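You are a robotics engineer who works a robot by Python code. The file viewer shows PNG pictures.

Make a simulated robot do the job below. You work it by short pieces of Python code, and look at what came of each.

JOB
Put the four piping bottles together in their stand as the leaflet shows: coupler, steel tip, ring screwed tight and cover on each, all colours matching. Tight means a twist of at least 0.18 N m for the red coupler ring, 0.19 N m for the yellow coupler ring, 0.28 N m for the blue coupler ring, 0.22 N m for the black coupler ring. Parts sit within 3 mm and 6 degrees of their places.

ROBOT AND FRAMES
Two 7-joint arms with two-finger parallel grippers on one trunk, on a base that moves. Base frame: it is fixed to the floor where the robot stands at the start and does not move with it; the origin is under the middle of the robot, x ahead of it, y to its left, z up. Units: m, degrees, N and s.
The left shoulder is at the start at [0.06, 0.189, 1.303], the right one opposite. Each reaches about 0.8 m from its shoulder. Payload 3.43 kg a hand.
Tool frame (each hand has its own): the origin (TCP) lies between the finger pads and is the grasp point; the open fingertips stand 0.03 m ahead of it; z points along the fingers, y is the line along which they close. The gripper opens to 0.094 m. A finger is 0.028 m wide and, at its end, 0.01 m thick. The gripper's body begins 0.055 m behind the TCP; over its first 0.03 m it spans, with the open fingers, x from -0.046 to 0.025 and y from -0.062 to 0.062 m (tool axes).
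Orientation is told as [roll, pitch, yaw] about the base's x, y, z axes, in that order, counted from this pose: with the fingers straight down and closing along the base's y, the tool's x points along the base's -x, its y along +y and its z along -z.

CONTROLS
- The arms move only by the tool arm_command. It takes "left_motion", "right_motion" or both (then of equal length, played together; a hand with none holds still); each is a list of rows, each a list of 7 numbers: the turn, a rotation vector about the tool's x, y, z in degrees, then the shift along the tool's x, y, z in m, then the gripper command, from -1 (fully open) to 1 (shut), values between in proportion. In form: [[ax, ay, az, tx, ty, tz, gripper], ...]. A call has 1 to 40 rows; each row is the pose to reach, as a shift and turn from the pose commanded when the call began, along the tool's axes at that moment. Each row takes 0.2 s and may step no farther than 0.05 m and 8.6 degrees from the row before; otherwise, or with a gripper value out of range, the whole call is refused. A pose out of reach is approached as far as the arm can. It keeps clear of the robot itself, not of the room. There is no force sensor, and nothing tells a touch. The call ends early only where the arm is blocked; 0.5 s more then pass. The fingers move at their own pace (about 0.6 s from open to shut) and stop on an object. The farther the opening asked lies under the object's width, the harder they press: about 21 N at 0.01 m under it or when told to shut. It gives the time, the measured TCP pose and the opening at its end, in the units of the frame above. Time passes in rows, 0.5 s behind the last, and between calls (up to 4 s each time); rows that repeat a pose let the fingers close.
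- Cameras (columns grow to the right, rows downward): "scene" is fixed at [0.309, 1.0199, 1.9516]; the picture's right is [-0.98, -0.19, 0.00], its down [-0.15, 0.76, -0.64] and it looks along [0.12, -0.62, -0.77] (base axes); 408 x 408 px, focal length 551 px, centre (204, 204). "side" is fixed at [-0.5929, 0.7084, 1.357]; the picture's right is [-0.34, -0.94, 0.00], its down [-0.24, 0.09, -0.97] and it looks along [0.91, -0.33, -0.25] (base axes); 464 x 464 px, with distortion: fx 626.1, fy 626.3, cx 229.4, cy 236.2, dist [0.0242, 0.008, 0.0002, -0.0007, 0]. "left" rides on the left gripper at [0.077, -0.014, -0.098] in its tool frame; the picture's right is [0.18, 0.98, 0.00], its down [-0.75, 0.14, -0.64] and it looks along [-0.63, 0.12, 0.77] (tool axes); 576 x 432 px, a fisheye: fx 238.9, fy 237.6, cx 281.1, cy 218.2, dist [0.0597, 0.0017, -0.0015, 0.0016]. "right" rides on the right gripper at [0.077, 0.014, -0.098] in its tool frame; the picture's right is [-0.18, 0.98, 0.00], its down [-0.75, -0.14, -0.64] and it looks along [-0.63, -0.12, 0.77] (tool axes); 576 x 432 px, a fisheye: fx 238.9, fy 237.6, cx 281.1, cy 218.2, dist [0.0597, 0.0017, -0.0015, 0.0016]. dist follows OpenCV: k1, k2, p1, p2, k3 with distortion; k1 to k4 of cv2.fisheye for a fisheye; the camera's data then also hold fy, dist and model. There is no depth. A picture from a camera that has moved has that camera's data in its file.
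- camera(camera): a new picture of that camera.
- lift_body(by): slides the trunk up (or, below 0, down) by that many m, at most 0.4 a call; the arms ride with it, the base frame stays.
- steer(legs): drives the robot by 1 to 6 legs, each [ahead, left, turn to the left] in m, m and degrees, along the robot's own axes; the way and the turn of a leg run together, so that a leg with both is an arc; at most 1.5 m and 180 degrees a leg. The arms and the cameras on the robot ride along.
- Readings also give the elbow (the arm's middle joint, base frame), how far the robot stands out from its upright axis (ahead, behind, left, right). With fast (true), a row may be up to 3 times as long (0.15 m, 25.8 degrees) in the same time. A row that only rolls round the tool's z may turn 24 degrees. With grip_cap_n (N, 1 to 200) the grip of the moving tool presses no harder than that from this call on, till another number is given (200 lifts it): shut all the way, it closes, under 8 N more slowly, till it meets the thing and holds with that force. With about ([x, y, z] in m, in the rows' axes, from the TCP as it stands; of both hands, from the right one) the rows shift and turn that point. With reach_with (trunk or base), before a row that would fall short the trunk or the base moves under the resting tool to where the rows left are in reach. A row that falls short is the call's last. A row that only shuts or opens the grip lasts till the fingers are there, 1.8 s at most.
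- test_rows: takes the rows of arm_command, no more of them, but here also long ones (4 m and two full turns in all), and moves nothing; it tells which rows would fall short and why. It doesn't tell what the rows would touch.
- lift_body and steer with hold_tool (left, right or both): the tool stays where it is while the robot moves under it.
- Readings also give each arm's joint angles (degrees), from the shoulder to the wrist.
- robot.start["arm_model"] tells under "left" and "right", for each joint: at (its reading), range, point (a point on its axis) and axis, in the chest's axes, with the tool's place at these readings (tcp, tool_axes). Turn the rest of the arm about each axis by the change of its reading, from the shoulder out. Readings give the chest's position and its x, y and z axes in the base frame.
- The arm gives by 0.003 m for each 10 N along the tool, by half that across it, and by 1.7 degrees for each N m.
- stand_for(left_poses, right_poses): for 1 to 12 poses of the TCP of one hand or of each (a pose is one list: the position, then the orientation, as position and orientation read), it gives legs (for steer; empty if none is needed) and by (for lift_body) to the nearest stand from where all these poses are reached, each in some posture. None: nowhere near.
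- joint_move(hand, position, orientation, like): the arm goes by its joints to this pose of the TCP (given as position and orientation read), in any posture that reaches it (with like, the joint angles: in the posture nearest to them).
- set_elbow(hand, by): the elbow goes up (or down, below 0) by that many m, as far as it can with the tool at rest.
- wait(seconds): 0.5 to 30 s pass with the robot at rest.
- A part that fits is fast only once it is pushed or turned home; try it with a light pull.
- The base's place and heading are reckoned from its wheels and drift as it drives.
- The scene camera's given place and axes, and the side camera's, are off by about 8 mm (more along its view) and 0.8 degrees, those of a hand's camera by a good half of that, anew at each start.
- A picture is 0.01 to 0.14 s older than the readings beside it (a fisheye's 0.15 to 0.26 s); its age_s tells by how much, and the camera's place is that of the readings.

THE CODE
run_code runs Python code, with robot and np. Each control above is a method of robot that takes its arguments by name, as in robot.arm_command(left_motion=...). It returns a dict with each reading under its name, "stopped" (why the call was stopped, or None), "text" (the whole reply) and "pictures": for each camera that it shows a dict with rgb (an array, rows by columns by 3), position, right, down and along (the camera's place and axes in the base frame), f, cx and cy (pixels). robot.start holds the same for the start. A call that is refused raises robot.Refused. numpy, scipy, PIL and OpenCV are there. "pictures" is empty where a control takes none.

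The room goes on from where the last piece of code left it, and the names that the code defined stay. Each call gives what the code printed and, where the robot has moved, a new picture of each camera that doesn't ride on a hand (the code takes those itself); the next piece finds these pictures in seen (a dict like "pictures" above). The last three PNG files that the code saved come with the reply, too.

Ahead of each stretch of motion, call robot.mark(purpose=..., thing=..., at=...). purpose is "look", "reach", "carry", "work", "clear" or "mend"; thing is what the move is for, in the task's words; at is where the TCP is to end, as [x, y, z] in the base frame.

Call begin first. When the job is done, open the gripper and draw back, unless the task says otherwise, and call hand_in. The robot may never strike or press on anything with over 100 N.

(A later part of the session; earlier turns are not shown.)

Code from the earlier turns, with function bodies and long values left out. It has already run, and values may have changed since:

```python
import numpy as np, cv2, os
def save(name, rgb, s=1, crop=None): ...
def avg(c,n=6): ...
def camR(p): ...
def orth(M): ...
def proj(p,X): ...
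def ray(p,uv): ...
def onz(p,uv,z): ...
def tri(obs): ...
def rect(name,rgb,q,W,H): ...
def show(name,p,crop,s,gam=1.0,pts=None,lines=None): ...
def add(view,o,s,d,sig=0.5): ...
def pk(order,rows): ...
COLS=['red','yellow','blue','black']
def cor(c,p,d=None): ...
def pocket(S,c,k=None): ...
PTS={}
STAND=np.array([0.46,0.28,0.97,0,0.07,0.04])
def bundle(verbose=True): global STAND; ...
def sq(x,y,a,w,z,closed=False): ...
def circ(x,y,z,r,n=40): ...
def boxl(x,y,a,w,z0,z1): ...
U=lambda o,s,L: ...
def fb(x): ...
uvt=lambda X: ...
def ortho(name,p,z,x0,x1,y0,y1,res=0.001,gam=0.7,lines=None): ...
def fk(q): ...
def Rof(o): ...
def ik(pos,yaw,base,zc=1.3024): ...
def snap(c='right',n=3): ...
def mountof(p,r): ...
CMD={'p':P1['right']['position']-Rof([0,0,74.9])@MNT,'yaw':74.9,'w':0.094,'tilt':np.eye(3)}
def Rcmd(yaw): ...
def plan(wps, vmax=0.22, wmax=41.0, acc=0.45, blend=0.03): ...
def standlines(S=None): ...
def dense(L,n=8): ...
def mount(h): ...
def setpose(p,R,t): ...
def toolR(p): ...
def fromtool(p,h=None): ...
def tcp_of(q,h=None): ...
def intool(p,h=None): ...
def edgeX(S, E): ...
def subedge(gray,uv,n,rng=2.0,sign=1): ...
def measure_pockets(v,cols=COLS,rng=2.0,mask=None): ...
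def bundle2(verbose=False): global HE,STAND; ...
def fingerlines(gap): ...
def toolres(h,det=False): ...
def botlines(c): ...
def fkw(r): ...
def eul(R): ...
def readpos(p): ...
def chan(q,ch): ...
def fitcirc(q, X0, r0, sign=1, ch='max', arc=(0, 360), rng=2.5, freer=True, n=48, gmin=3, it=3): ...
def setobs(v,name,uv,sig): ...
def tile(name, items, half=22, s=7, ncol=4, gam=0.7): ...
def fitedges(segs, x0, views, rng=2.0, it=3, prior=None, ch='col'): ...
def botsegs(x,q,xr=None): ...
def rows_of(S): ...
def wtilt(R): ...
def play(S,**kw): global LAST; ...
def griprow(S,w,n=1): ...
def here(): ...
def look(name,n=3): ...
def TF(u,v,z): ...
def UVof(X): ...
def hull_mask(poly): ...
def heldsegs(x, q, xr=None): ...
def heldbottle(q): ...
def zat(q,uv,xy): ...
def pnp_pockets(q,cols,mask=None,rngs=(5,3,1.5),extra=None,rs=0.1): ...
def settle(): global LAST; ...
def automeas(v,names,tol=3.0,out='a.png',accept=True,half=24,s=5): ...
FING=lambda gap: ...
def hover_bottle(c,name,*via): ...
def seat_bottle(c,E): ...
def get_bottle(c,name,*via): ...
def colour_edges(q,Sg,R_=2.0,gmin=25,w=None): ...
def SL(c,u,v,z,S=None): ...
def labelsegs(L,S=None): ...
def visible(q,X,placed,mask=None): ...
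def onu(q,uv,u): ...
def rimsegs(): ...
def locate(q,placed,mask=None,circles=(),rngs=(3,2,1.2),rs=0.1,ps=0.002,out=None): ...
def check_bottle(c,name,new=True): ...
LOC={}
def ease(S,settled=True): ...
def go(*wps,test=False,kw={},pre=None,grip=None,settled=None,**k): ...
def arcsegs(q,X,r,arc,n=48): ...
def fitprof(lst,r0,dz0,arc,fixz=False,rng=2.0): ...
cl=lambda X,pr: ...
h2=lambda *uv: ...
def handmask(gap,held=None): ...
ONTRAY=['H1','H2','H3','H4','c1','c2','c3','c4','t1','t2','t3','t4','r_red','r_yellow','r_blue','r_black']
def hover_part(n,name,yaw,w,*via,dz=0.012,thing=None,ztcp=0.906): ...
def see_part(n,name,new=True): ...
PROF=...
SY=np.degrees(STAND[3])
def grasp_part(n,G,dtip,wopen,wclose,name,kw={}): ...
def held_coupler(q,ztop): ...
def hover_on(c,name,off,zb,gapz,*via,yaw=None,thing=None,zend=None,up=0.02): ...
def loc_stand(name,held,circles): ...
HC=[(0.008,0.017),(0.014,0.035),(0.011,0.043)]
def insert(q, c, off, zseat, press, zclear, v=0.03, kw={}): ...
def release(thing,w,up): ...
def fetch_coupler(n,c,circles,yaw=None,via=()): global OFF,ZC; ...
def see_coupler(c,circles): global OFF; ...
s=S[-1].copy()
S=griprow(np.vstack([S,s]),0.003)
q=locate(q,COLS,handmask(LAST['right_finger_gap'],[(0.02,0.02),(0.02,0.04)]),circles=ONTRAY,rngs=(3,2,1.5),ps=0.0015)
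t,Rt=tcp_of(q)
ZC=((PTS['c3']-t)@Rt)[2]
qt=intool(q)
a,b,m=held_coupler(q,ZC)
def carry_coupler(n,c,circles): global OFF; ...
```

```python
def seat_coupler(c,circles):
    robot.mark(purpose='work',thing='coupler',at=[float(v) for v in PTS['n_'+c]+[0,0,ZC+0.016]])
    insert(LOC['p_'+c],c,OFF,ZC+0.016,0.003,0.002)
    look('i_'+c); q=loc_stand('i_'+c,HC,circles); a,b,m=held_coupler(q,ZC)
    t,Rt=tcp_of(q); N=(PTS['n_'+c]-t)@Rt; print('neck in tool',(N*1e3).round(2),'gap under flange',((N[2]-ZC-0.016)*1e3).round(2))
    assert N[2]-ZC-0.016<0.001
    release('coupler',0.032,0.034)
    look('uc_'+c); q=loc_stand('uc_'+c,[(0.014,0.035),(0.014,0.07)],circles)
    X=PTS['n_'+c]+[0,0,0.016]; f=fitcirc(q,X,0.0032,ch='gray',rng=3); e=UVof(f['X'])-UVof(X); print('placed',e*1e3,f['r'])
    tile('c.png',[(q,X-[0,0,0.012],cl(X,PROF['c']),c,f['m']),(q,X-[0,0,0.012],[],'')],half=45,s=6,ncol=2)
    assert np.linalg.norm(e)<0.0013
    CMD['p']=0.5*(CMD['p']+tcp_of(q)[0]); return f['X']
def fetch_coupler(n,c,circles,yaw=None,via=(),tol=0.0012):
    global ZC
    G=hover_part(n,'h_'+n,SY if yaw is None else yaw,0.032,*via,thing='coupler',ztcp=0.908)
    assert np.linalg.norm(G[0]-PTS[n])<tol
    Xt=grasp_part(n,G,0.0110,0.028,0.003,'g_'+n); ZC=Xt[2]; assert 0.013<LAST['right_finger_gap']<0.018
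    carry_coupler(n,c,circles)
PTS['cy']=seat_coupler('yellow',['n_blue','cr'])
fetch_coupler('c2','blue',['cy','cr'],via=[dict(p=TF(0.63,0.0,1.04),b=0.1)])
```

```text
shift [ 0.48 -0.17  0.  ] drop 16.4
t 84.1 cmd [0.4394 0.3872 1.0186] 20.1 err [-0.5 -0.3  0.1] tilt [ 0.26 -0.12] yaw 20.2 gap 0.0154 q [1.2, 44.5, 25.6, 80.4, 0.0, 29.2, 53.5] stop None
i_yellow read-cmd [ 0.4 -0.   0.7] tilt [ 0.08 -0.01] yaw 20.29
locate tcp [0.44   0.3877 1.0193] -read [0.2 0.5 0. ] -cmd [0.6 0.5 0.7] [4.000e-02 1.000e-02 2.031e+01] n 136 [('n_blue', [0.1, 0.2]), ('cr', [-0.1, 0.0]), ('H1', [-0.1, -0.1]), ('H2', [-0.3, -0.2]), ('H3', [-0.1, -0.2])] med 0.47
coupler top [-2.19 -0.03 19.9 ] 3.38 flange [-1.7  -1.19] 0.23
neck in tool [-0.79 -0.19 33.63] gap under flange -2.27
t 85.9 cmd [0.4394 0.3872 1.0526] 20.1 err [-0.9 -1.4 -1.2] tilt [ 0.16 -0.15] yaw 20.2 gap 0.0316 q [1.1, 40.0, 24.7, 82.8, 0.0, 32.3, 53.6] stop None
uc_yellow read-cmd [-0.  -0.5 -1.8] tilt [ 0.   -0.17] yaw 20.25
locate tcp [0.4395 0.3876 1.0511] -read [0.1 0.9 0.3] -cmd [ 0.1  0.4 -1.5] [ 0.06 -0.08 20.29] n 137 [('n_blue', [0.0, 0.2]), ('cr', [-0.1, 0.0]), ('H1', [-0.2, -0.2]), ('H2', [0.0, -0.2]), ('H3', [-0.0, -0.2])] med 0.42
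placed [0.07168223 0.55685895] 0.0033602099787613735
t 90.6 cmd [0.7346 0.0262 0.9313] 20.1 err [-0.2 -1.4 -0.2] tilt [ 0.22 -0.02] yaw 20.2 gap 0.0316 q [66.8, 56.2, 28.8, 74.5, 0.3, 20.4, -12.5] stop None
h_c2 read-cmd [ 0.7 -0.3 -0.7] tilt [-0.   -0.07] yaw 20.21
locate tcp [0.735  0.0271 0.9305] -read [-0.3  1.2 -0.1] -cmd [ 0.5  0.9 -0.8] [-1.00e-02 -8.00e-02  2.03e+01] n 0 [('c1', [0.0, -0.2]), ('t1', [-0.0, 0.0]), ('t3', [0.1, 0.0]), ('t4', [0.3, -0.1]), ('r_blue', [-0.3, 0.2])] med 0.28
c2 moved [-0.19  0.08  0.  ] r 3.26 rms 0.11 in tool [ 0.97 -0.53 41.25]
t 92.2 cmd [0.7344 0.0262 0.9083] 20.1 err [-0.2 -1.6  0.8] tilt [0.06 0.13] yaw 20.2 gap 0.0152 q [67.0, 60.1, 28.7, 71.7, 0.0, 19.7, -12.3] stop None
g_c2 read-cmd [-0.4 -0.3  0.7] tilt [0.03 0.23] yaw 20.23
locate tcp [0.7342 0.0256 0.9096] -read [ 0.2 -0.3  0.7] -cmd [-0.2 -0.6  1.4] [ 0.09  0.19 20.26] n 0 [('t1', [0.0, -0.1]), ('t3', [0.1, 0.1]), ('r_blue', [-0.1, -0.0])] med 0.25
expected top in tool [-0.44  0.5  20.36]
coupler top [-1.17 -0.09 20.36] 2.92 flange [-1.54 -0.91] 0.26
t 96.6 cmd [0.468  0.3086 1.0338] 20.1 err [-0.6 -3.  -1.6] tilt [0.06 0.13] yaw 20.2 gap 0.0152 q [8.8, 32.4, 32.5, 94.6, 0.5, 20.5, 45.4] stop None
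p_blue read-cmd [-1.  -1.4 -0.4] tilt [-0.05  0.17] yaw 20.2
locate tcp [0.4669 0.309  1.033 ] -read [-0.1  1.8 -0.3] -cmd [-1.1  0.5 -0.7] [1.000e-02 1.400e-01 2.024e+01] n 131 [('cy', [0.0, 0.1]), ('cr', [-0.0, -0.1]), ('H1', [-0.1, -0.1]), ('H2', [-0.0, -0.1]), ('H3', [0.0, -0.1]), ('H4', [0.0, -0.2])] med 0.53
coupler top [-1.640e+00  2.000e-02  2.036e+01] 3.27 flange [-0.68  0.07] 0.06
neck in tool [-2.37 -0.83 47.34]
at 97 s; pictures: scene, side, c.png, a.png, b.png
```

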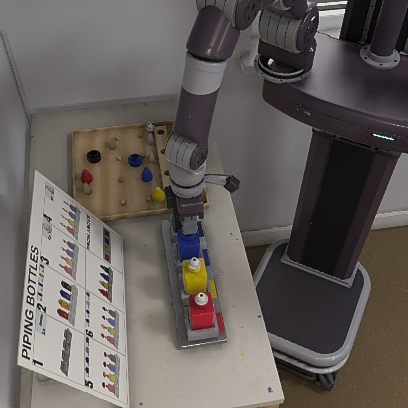

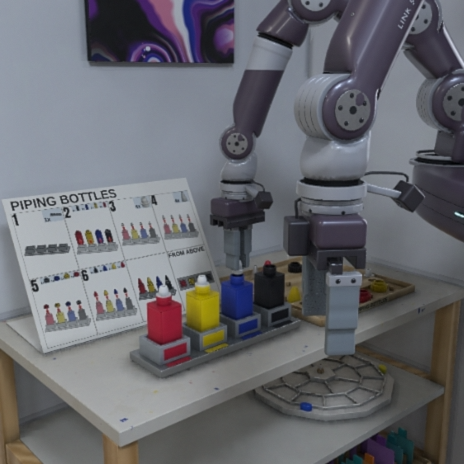

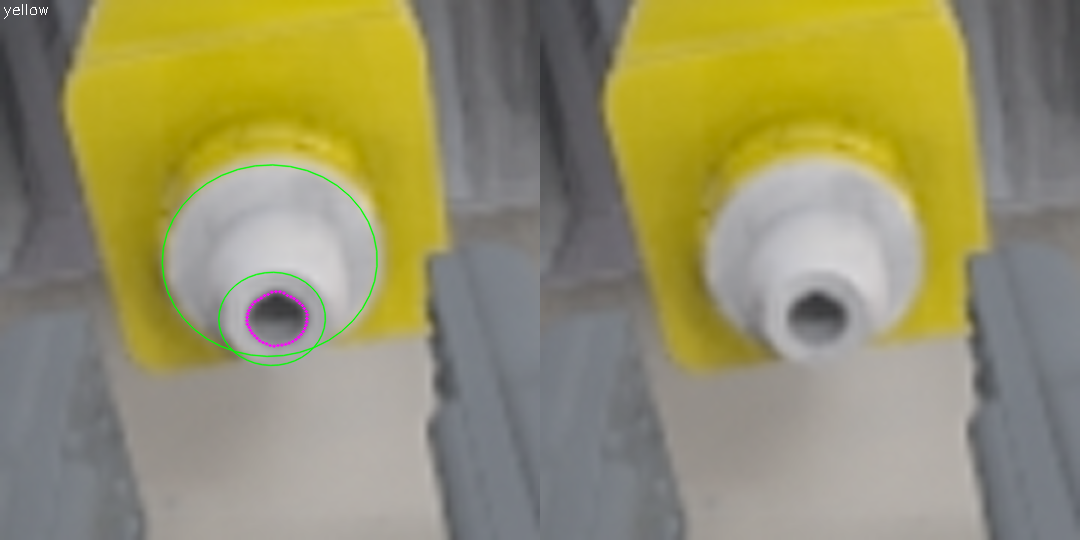

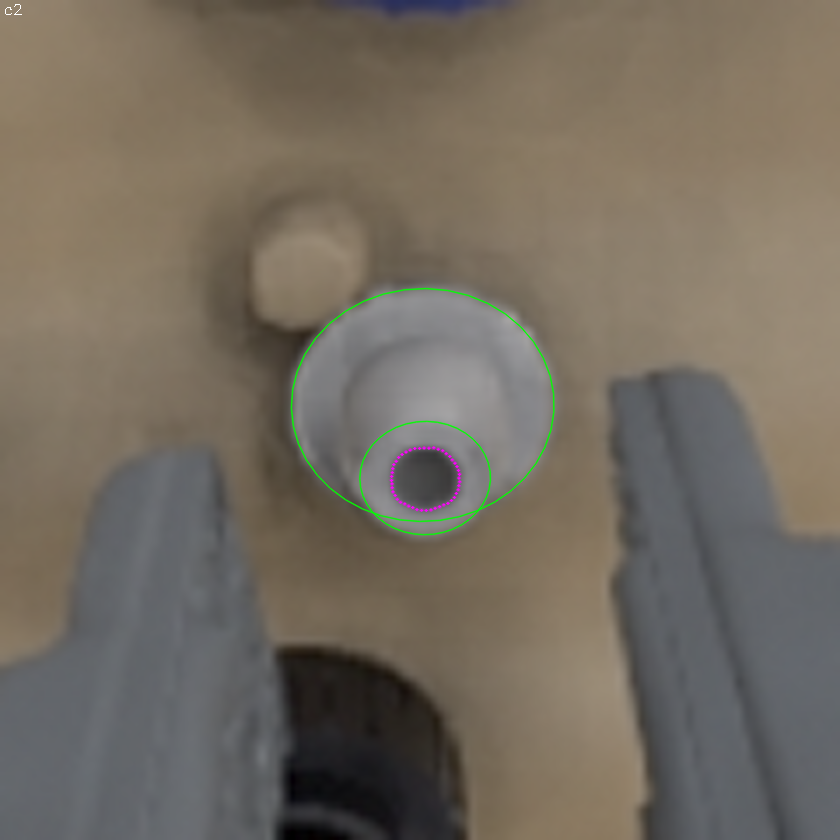

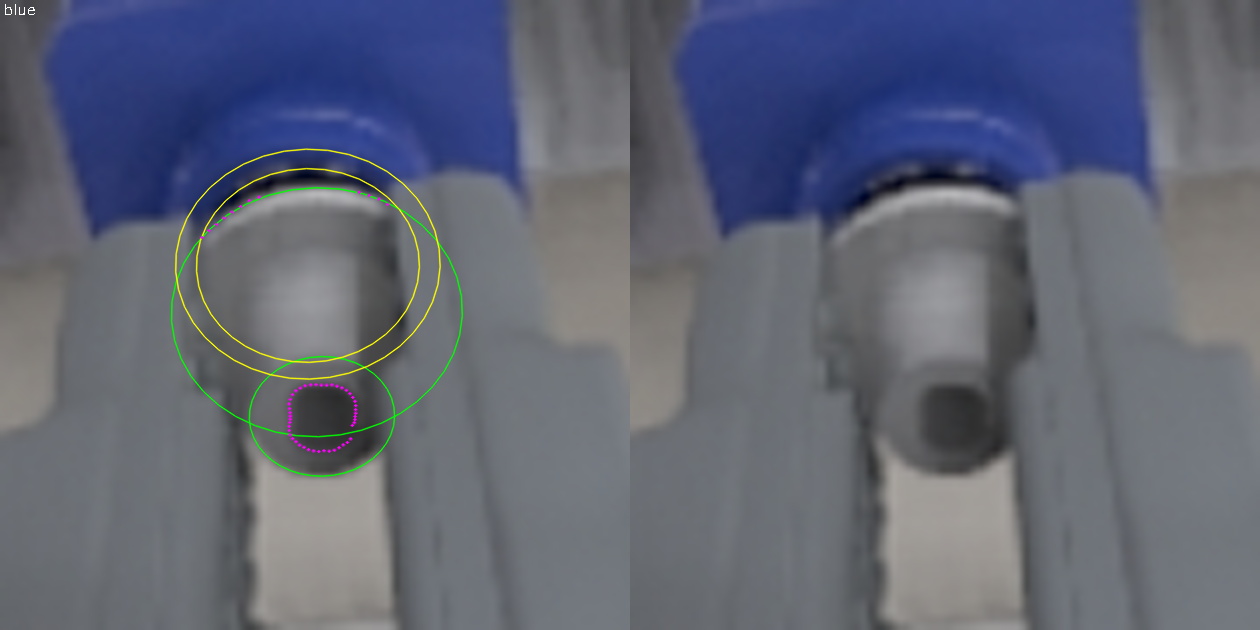

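```python
ZC=0.0193; see_coupler('blue',['cy','cr']); print(OFF)
PTS['cb']=seat_coupler('blue',['cy','cr'])
G=hover_part('c1','h_c1',SY,0.032,dict(p=TF(0.60,-0.04,1.04),b=0.08),thing='coupler',ztcp=0.909)
```

```text
locate tcp [0.4669 0.309  1.033 ] -read [-0.1  1.8 -0.3] -cmd [-1.1  0.5 -0.7] [1.000e-02 1.400e-01 2.024e+01] n 131 [('cy', [0.0, 0.1]), ('cr', [-0.0, -0.1]), ('H1', [-0.1, -0.1]), ('H2', [-0.0, -0.1]), ('H3', [0.0, -0.1]), ('H4', [0.0, -0.2])] med 0.53
coupler top [-0.93  0.15 19.3 ] 3.23 flange [-0.18  0.16] 0.06
neck in tool [-2.37 -0.83 47.34]
[-0.00047948  0.        ]
shift [ 2.07 -0.13  0.  ] drop 15.0
t 97.7 cmd [0.4689 0.3089 1.018 ] 20.1 err [ 0.5 -1.   1.9] tilt [0.19 0.07] yaw 20.2 gap 0.0152 q [9.2, 34.6, 32.8, 93.0, 0.6, 19.5, 44.9] stop None
i_blue read-cmd [ 0.8 -0.7  2.2] tilt [0.01 0.17] yaw 20.27
locate tcp [0.4701 0.3087 1.021 ] -read [0.4 0.5 0.7] -cmd [ 1.2 -0.2  3. ] [ 0.04  0.16 20.25] n 129 [('cy', [0.0, 0.2]), ('cr', [-0.0, -0.0]), ('H1', [-0.1, 0.0]), ('H2', [-0.1, -0.1]), ('H3', [0.0, -0.2]), ('H4', [-0.0, -0.2])] med 0.52
coupler top [-0.45  0.21 19.3 ] 2.77 flange [-0.23  0.13] 0.07
neck in tool [ 0.56  0.57 35.28] gap under flange -0.02
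t 99.6 cmd [0.4689 0.3089 1.052 ] 20.1 err [ 0.3 -2.8  0.5] tilt [0.15 0.16] yaw 20.2 gap 0.0323 q [9.1, 29.7, 31.6, 96.0, 0.4, 22.8, 45.2] stop None
uc_blue read-cmd [ 0.6 -2.2  0.6] tilt [0.09 0.07] yaw 20.19
locate tcp [0.47   0.3087 1.0519] -read [ 0.5  2.  -0.7] -cmd [ 1.1 -0.2 -0.1] [ 0.07  0.05 20.24] n 133 [('cy', [0.0, 0.1]), ('cr', [-0.1, -0.0]), ('H1', [-0.0, 0.0]), ('H2', [-0.1, -0.1]), ('H3', [-0.0, -0.1]), ('H4', [-0.0, -0.2])] med 0.49
placed [ 0.65161986 -0.71455036] 0.003308192202803258
t 104.0 cmd [ 0.6691 -0.1165  0.9322] 20.1 err [-0.4 -2.3 -0.7] tilt [0.15 0.16] yaw 20.2 gap 0.0323 q [88.5, 48.6, 36.6, 84.9, -0.1, 10.1, -33.7] stop None
h_c1 read-cmd [-0.2 -1.9 -0.7] tilt [0.   0.29] yaw 20.18
locate tcp [ 0.67   -0.1179  0.9326] -read [1.1 0.5 1.1] -cmd [ 0.9 -1.4  0.4] [ 0.04  0.18 20.29] n 0 [('H1', [0.5, 0.1]), ('H2', [-0.0, -0.0]), ('H3', [-0.2, -0.0]), ('t1', [0.8, 0.1]), ('t2', [-0.1, 0.1]), ('r_yellow', [-0.2, -0.2]), ('r_blue', [0.2, 0.0])] med 0.61
c1 moved [ 0.08 -0.47  0.  ] r 3.15 rms 0.13 in tool [ 0.29  1.16 42.36]
at 104 s; pictures: scene, side, b.png, c.png, a.png
```

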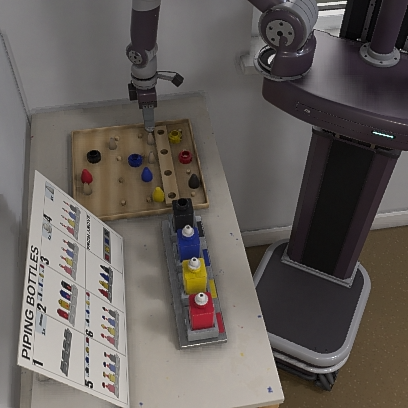

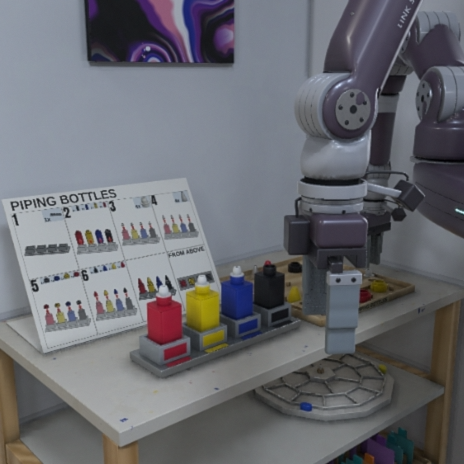

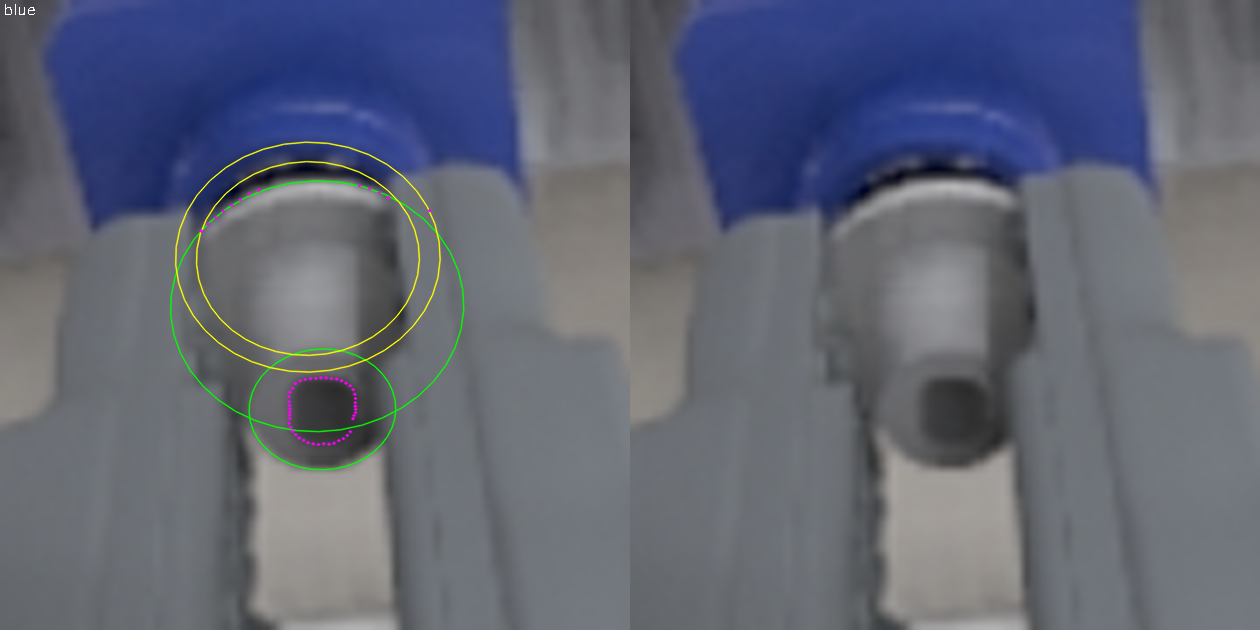

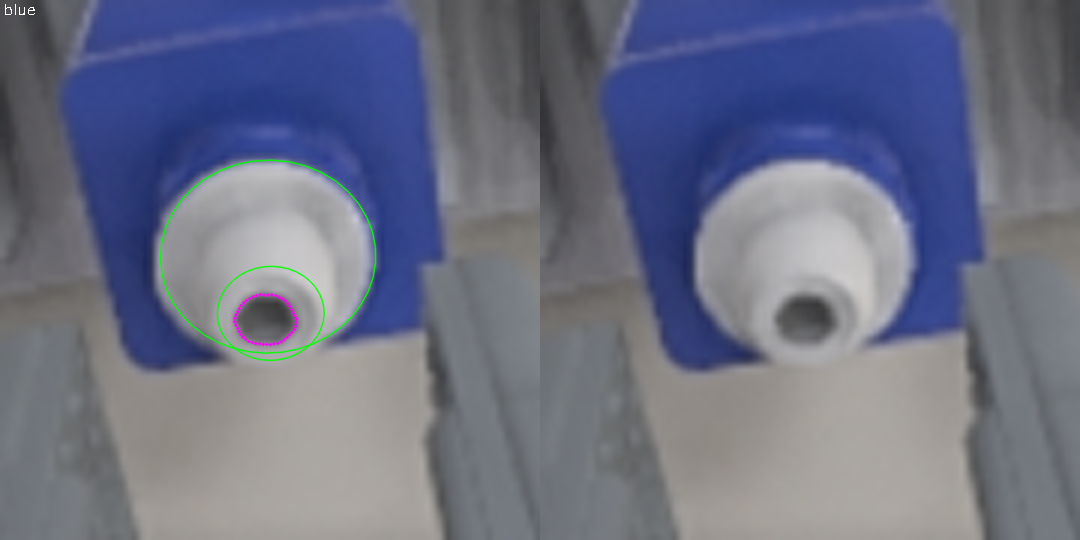

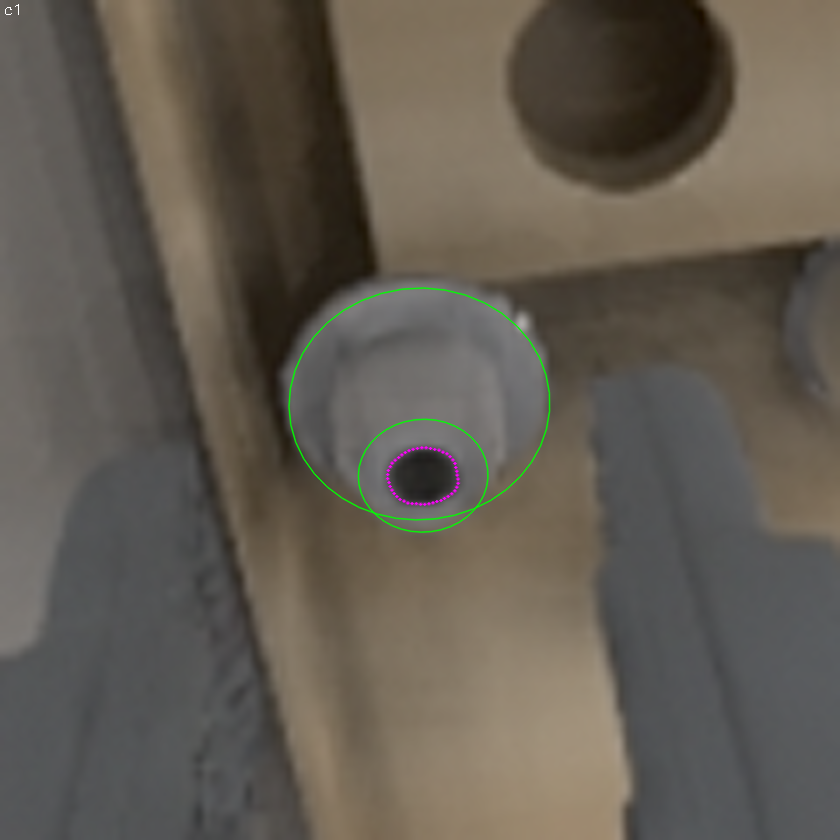

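```python
q=LOC['h_c1']; X=G[0]
sg=lambda x,q,xr=None:arcsegs(q,np.array([x[0],x[1],X[2]-0.0146]),0.013,(-110,110))
x,rms,m=fitedges(sg,X[:2],[q]); print('flange-top uv',(UVof(np.r_[x,0])-UVof(X))*1e3,rms)
Gc=(np.r_[0.3*X[:2]+0.7*x,X[2]],G[1])
Xt=grasp_part('c1',Gc,0.0110,0.028,0.003,'g_c1'); ZC=Xt[2]
q=LOC['g_c1']; qt=intool(q); a,b,m=held_coupler(q,ZC)
tile('a.png',[(qt,b,[circ(*a,0.006),circ(*b,0.013)],'c1',m),(qt,b,[],'')],half=45,s=8,ncol=2)
```

```text
flange-top uv [-1.14196276 -0.19306154] 0.22362380028694986
t 105.6 cmd [ 0.6685 -0.1174  0.9092] 20.1 err [-1.3 -1.3 -0.9] tilt [0.19 0.07] yaw 20.2 gap 0.0146 q [88.6, 52.7, 36.9, 82.0, 0.6, 8.5, -34.5] stop None
g_c1 read-cmd [-1.4 -1.1 -1. ] tilt [0.11 0.06] yaw 20.2
locate tcp [ 0.6675 -0.1175  0.9094] -read [0.4 1.  1.2] -cmd [-1.  -0.1  0.2] [ 0.08 -0.   20.32] n 0 [('H1', [0.6, 0.1]), ('H2', [-0.1, 0.0]), ('t1', [0.7, 0.1]), ('t2', [-0.1, -0.0]), ('r_yellow', [-0.1, -0.3]), ('r_blue', [0.1, -0.1])] med 0.56
expected top in tool [-0.99 -0.25 19.15]
coupler top [-2.33  0.04 19.15] 2.82 flange [-2.09 -0.16] 0.15
at 106 s; pictures: scene, side, a.png
```

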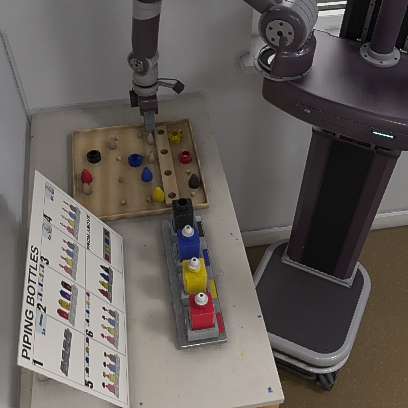

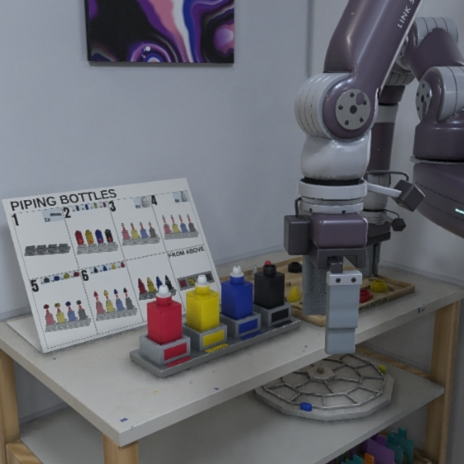

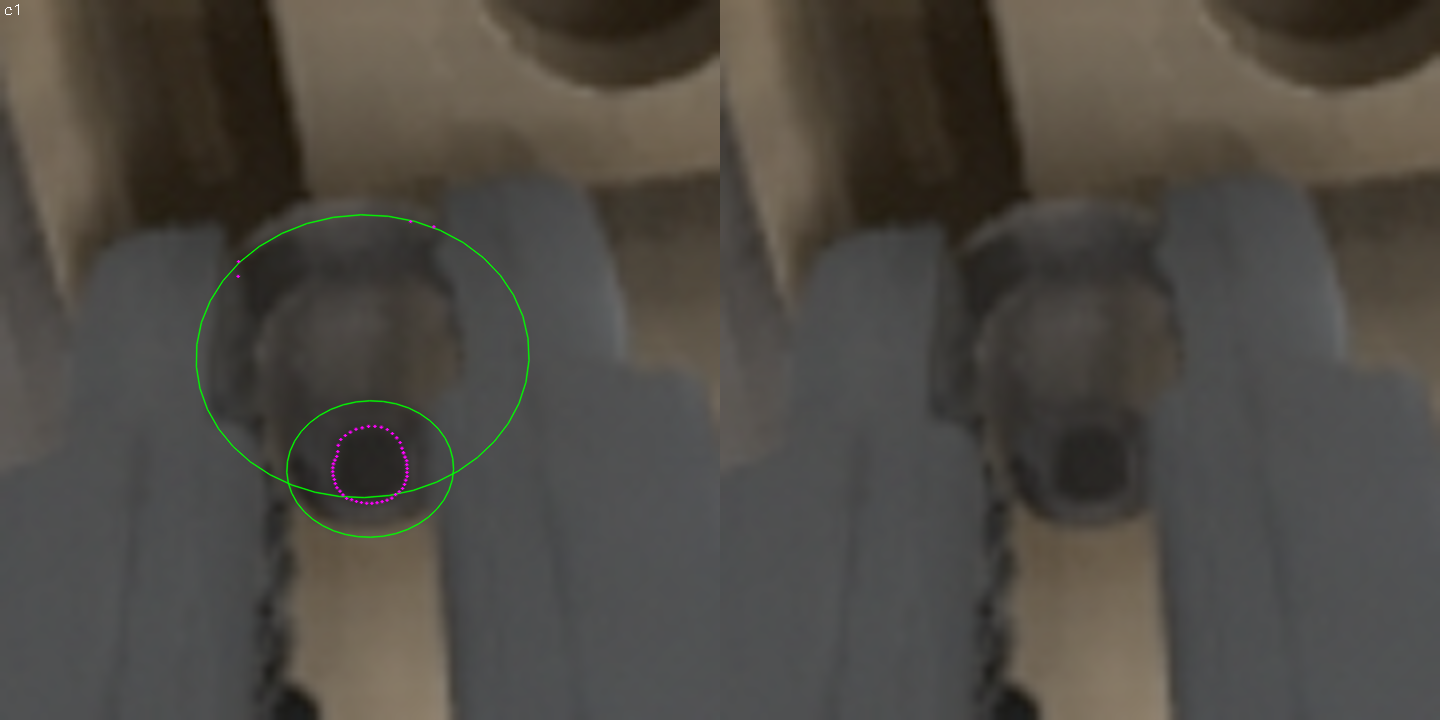

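```python
items=[];ob=[]
for n in ['uc_blue','i_blue','p_blue','uc_yellow','p_yellow']:
    q=LOC[n]; f=fitcirc(q,PTS['n_black'],0.0107,rng=2,freer=False,gmin=2,arc=(-100,100)); print(n,((UVof(f['X'])-UVof(pocket(STAND,'black')))*1e3).round(2),f['rms'],f['n']); ob.append(f['X']); items.append((q,f['X'],[circ(*f['X'],f['r'])],n,f['m']))
tile('c.png',items,half=28,s=5,ncol=5,gam=0.5)
PTS['n_black']=np.mean(ob[:3],0)
a,b,m=held_coupler(LOC['g_c1'],ZC)
CMD['p']=0.5*(CMD['p']+tcp_of(LOC['g_c1'])[0])
hover_on('black','p_black',np.array([-0.0006,0]),ZC+0.0237,0.004,dict(d=[0,0,0.06],b=0.04),dict(p=TF(0.57,-0.09,1.05),b=0.08),thing='coupler',zend=0.012)
see_coupler('black',['cb','cy'])
show('a.png',snap('side'),(240,225,305,300),12,0.6)
```

```text
uc_blue [-0.32 -0.75] 0.1734634429260416 25
i_blue [-0.24 -0.62] 0.12677101893342504 27
p_blue [-0.2  -0.58] 0.12271544091614336 27
uc_yellow [ 0.13 -0.53] 0.12043904213035721 26
p_yellow [ 0.03 -0.58] 0.034617014123175305 24
coupler top [-2.33  0.04 19.15] 2.82 flange [-2.09 -0.16] 0.15
t 109.9 cmd [0.4984 0.2275 1.0326] 20.1 err [-0.9 -1.1 -0.7] tilt [ 0.03 -0.09] yaw 20.2 gap 0.0146 q [19.6, 26.3, 37.3, 105.0, 0.5, 11.2, 34.6] stop None
p_black read-cmd [-0.8 -0.1  0. ] tilt [-0.02  0.03] yaw 20.23
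locate tcp [0.4976 0.2295 1.0321] -read [-0.   2.1 -0.5] -cmd [-0.8  2.1 -0.4] [ 0.05 -0.03 20.27] n 133 [('cb', [-0.1, -0.1]), ('cy', [0.0, 0.1]), ('H1', [-0.2, -0.1]), ('H2', [-0.1, -0.2]), ('H3', [-0.0, -0.2]), ('H4', [-0.1, -0.2])] med 0.4
coupler top [-2.   -0.09 19.15] 3.13 flange [-1.98 -0.51] 0.16
neck in tool [-0.61 -2.25 46.42]
at 110 s; pictures: scene, side, c.png, b.png, a.png
```

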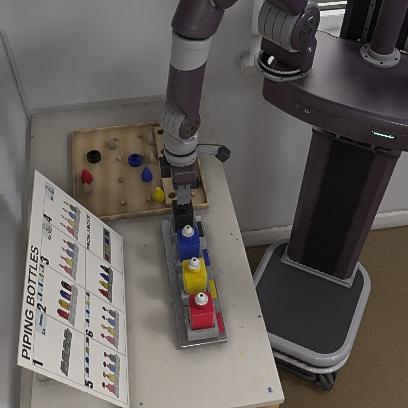

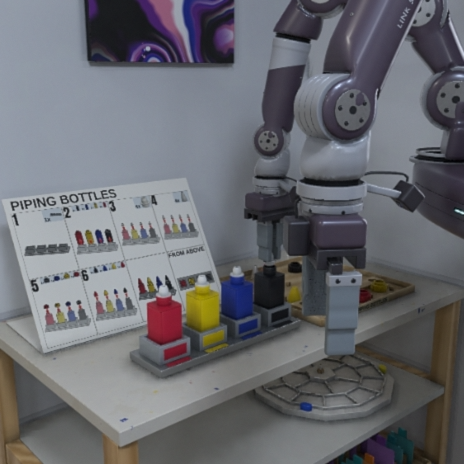

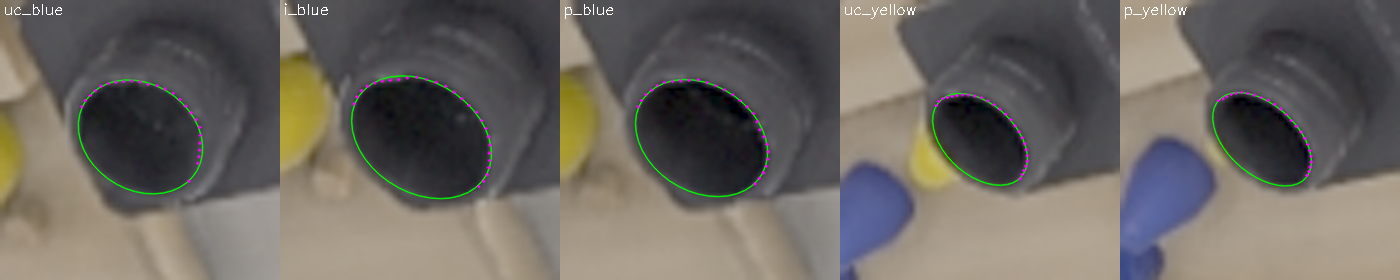

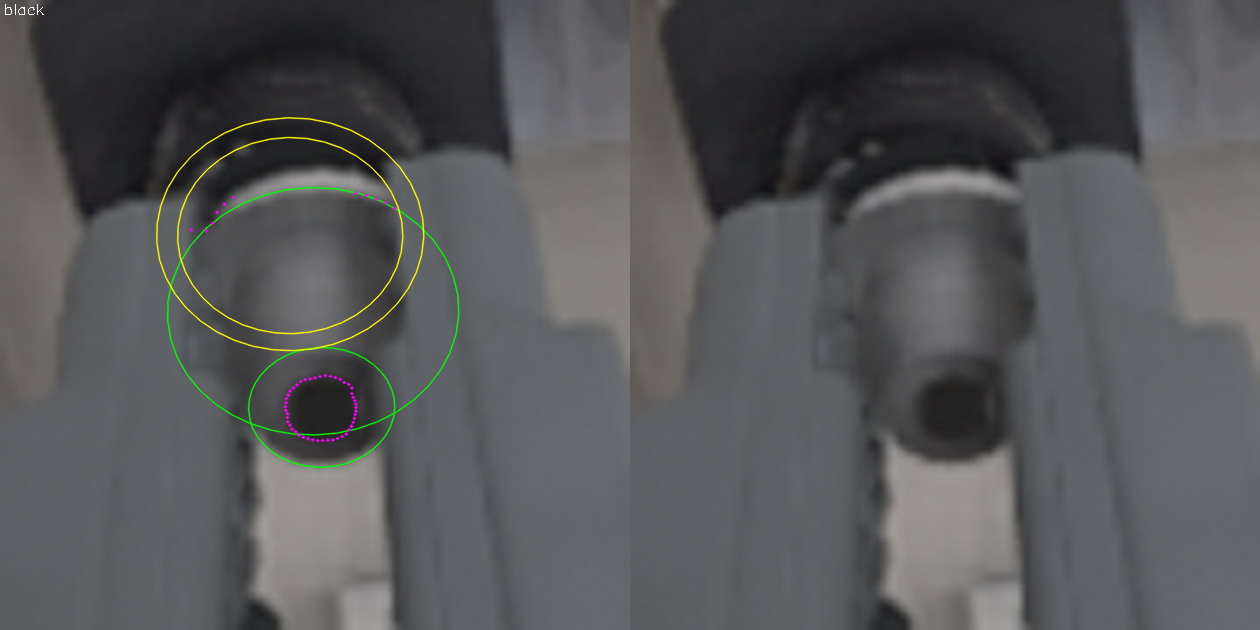

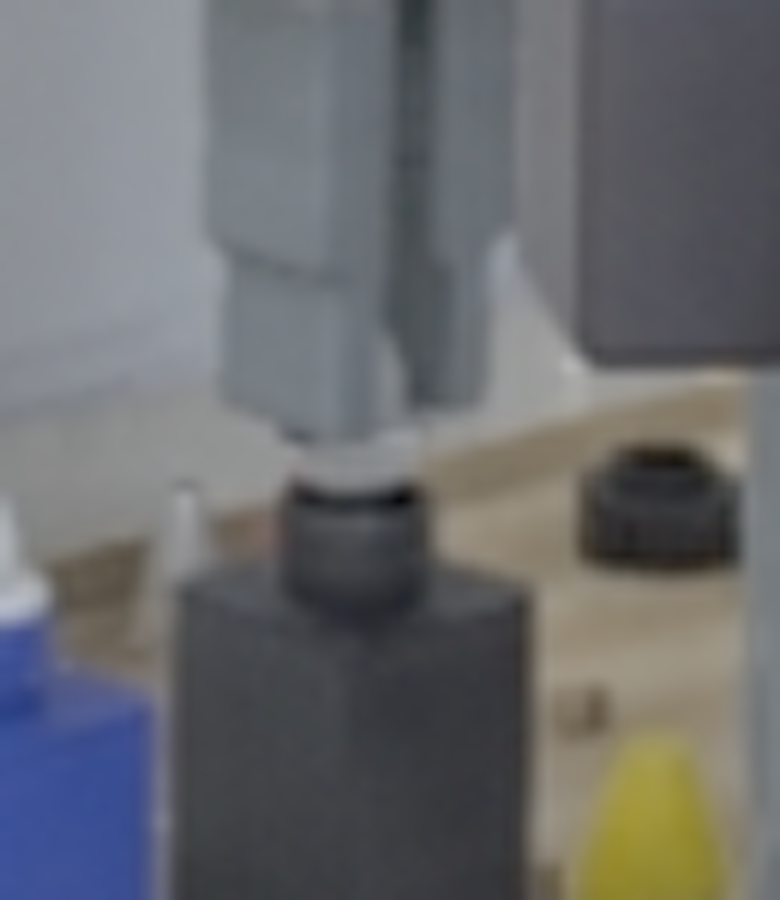

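```python
OFF=np.array([-0.0005,0.0])
PTS['ck']=seat_coupler('black',['cb','cy'])
show('a.png',snap('side'),(135,235,305,335),8,0.7)
```

```text
shift [ 0.89 -2.07  0.  ] drop 14.3
t 111.0 cmd [0.4984 0.2274 1.0179] 20.1 err [-0.3 -2.5  2.6] tilt [ 0.22 -0.02] yaw 20.2 gap 0.0146 q [20.0, 28.1, 38.1, 103.9, 0.4, 9.5, 34.2] stop None
i_black read-cmd [ 0.5 -1.4  3. ] tilt [ 0.15 -0.26] yaw 20.19
locate tcp [0.4995 0.2266 1.0213] -read [0.6 0.5 0.4] -cmd [ 1.1 -0.9  3.4] [ 0.12 -0.16 20.26] n 121 [('cb', [-0.0, 0.0]), ('cy', [-0.1, 0.1]), ('H1', [-0.1, -0.0]), ('H2', [-0.1, -0.2]), ('H3', [-0.0, -0.1]), ('H4', [0.0, -0.3])] med 0.48
coupler top [-1.98 -0.17 19.15] 3.09 flange [-1.46 -1.25] 0.16
neck in tool [ 0.3   1.17 35.55] gap under flange 0.4
t 112.8 cmd [0.4984 0.2274 1.0519] 20.1 err [ 1.2 -2.7  0.4] tilt [ 0.13 -0.06] yaw 20.2 gap 0.0318 q [20.1, 22.8, 36.2, 107.2, 0.1, 13.4, 34.5] stop None
uc_black read-cmd [ 0.9 -2.3 -0.1] tilt [ 0.18 -0.1 ] yaw 20.18
locate tcp [0.4989 0.226  1.0523] -read [-0.5  0.9  0.5] -cmd [ 0.4 -1.4  0.4] [ 0.14 -0.22 20.29] n 133 [('cb', [-0.1, -0.1]), ('cy', [0.1, 0.0]), ('H1', [-0.1, -0.0]), ('H2', [-0.1, -0.1]), ('H3', [-0.1, -0.2]), ('H4', [-0.0, -0.2])] med 0.45
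placed [ 0.6869574  -0.15620735] 0.003256882036154986
at 113 s; pictures: scene, side, c.png, a.png
```

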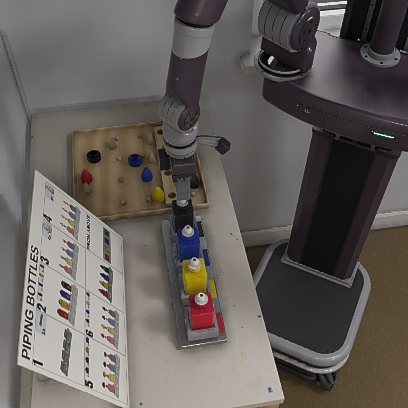

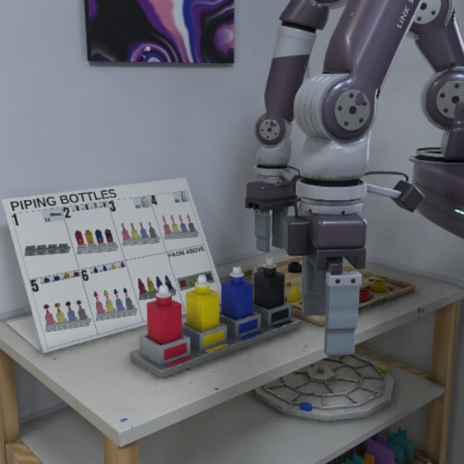

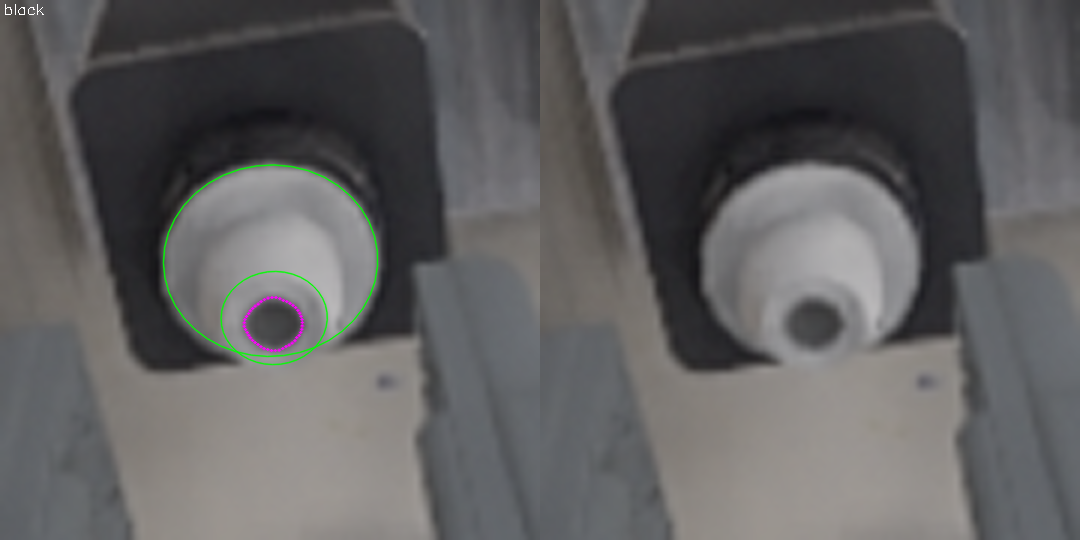

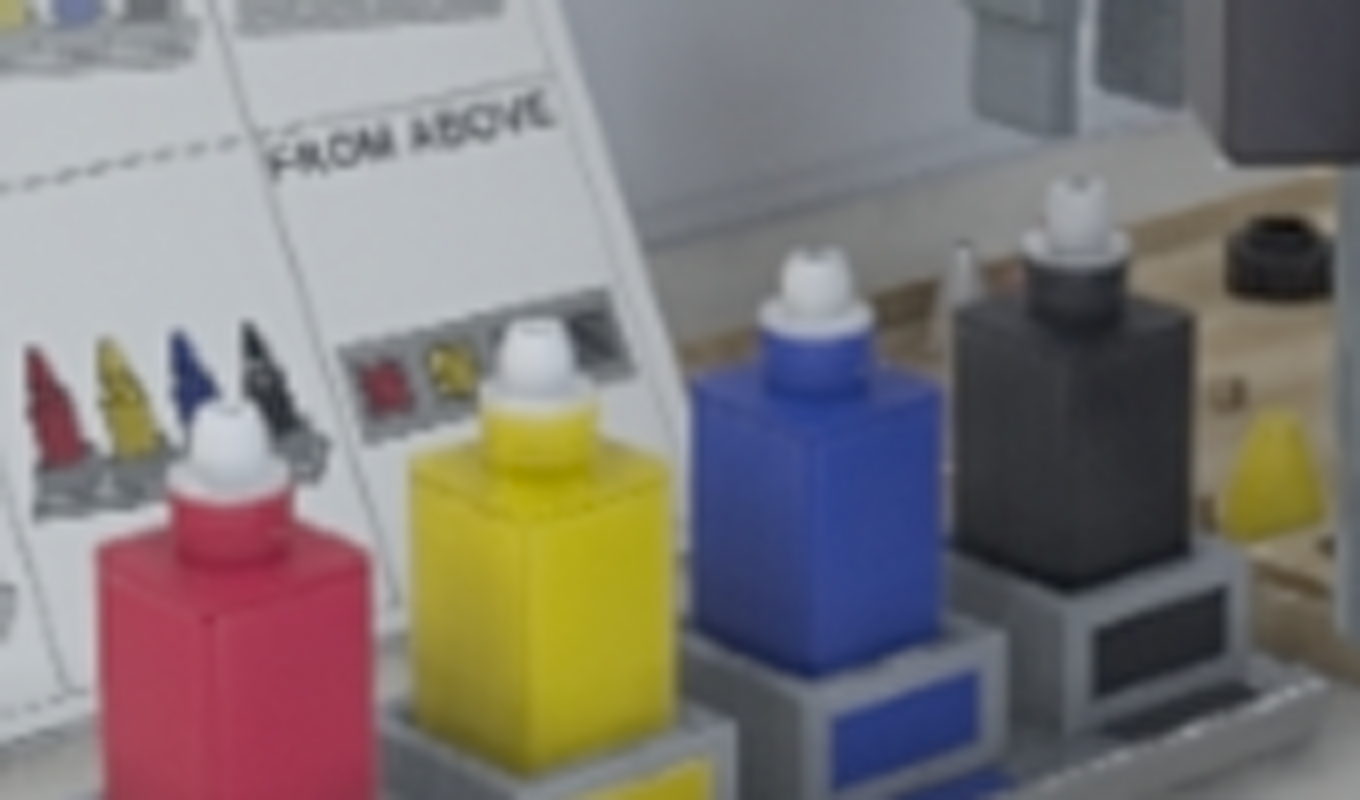

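```python
CN=dict(zip(COLS,['cr','cy','cb','ck']))
for c,vs in [('red',['uc_red','p_yellow','uc_yellow','uc_blue']),('yellow',['uc_yellow','p_blue','uc_blue','uc_black']),('blue',['uc_blue','p_black','uc_black'])]:
    X,e=tri([(LOC[v],fitcirc(LOC[v],PTS[CN[c]],0.0032,ch='gray',rng=2)['uv']) for v in vs]); print(c,((UVof(X)-UVof(pocket(STAND,c)))*1e3).round(2),X[2].round(4),e)
G=hover_part('t4','h_t4',-60,0.032,dict(p=TF(0.64,-0.03,1.03),yaw=-10,b=0.08),thing='steel tip',ztcp=0.9065)
```

```text
red [ 0.02 -0.09] 1.0017 [[0.0, -0.0], [-0.1, -0.0], [0.0, 0.1], [0.0, -0.0]]
yellow [0.26 0.28] 1.0016 [[0.0, -0.1], [-0.0, 0.0], [-0.0, 0.1], [0.0, -0.0]]
blue [0.54 0.24] 1.0018 [[0.0, 0.0], [-0.0, 0.0], [0.0, -0.0]]
t 117.0 cmd [0.7705 0.1413 0.941 ] -60.0 err [ 0.  -3.7 -0.2] tilt [-0.05  0.09] yaw -60.1 gap 0.0318 q [54.1, 66.2, 20.2, 60.2, 0.0, 33.4, 80.8] stop None
h_t4 read-cmd [ 0.7 -2.6 -0.6] tilt [-0.05  0.11] yaw -60.09
locate tcp [0.7707 0.1389 0.9403] -read [-0.5  0.2 -0.1] -cmd [ 0.2 -2.4 -0.7] [-5.000e-02 -1.000e-02 -6.012e+01] n 0 [('H2', [0.0, 0.0]), ('H3', [0.0, -0.1]), ('t2', [-0.1, 0.1]), ('r_red', [0.1, -0.1]), ('r_blue', [-0.0, 0.1])] med 0.28
t4 moved [ 0.32 -0.78  0.  ] r 2.08 rms 0.12 in tool [ 1.37  0.93 41.25]
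at 117 s; pictures: scene, side, a.png
```

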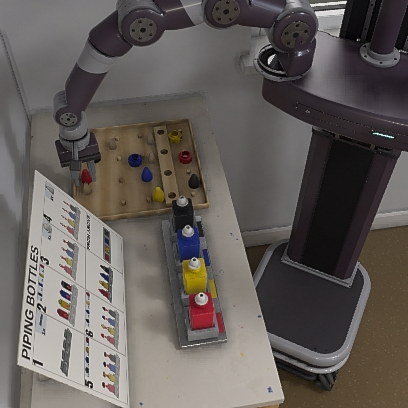

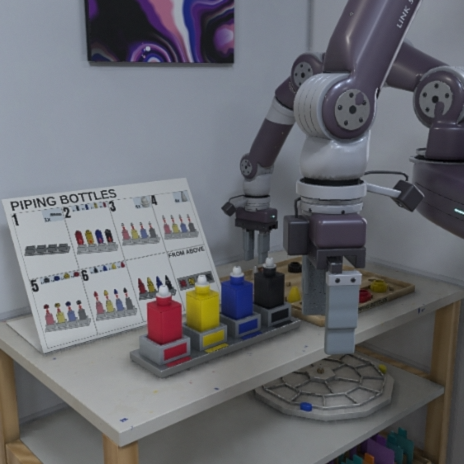

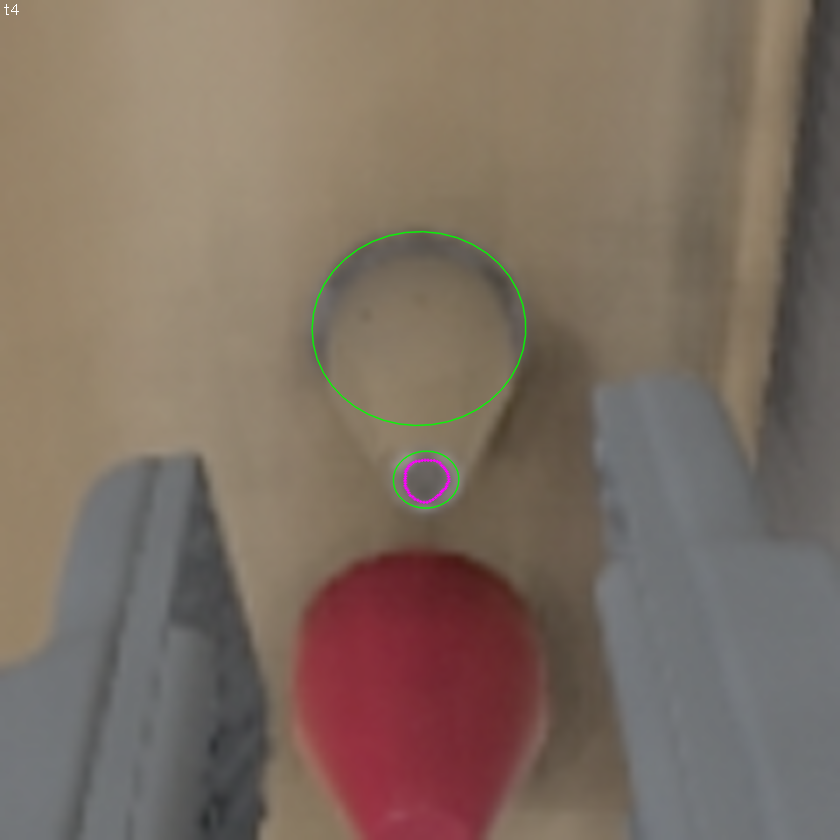

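```python
def held_tip(q,ztop):
    qt=intool(q); f=fitcirc(qt,np.array([0,0,ztop]),0.002,ch='gray',rng=3,freer=False,gmin=1.5); f=f and fitcirc(qt,f['X'],0.002,ch='gray',rng=1.5,gmin=1.5)
    a=f['X'] if f else np.array([0,0,ztop])
    def sg(x,q,xr=None): return arcsegs(q,np.array([x[0],x[1],ztop+0.0338]),0.0116,(-55,55),n=90)
    x,rms,m=fitedges(sg,a[:2],[qt],prior=lambda y:np.array([(y[1]-a[1])/0.001*0.5]))
    print('tip top',(a*1e3).round(2),f and round(f['r']*1e3,2),'base',(x*1e3).round(2),round(rms,2))
    return a,np.r_[x,ztop+0.0338],np.vstack([f['m'],m[0]]) if f else m[0]
PTS['t4']=G[0]
Xt=grasp_part('t4',G,0.0215,0.028,0.003,'g_t4'); ZC=Xt[2]
q=LOC['g_t4']; qt=intool(q); a,b,m=held_tip(q,ZC)
tile('a.png',[(qt,(a+b)/2,[circ(*a,0.003),circ(*b,0.0116)],'t4',m),(qt,(a+b)/2,[],'')],half=45,s=8,ncol=2)
```

```text
t 118.6 cmd [0.7708 0.1405 0.9075] -60.0 err [ 0.5 -0.3  0.1] tilt [-0.17 -0.1 ] yaw -60.2 gap 0.0177 q [53.8, 72.2, 19.4, 55.8, -0.2, 32.4, 81.3] stop None
g_t4 read-cmd [0.5 0.5 0.4] tilt [-0.02 -0.11] yaw -60.09
locate tcp [0.7707 0.1418 0.9077] -read [-0.7  0.8 -0.2] -cmd [-0.2  1.3  0.2] [  0.09  -0.07 -60.1 ] n 0 [('H3', [-0.0, -0.0])] med 0.08
expected top in tool [-1.19 -0.52  8.71]
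tip top [-0.94  0.21  8.71] 2.03 base [-0.87  0.03] 0.13
at 119 s; pictures: scene, side, a.png
```

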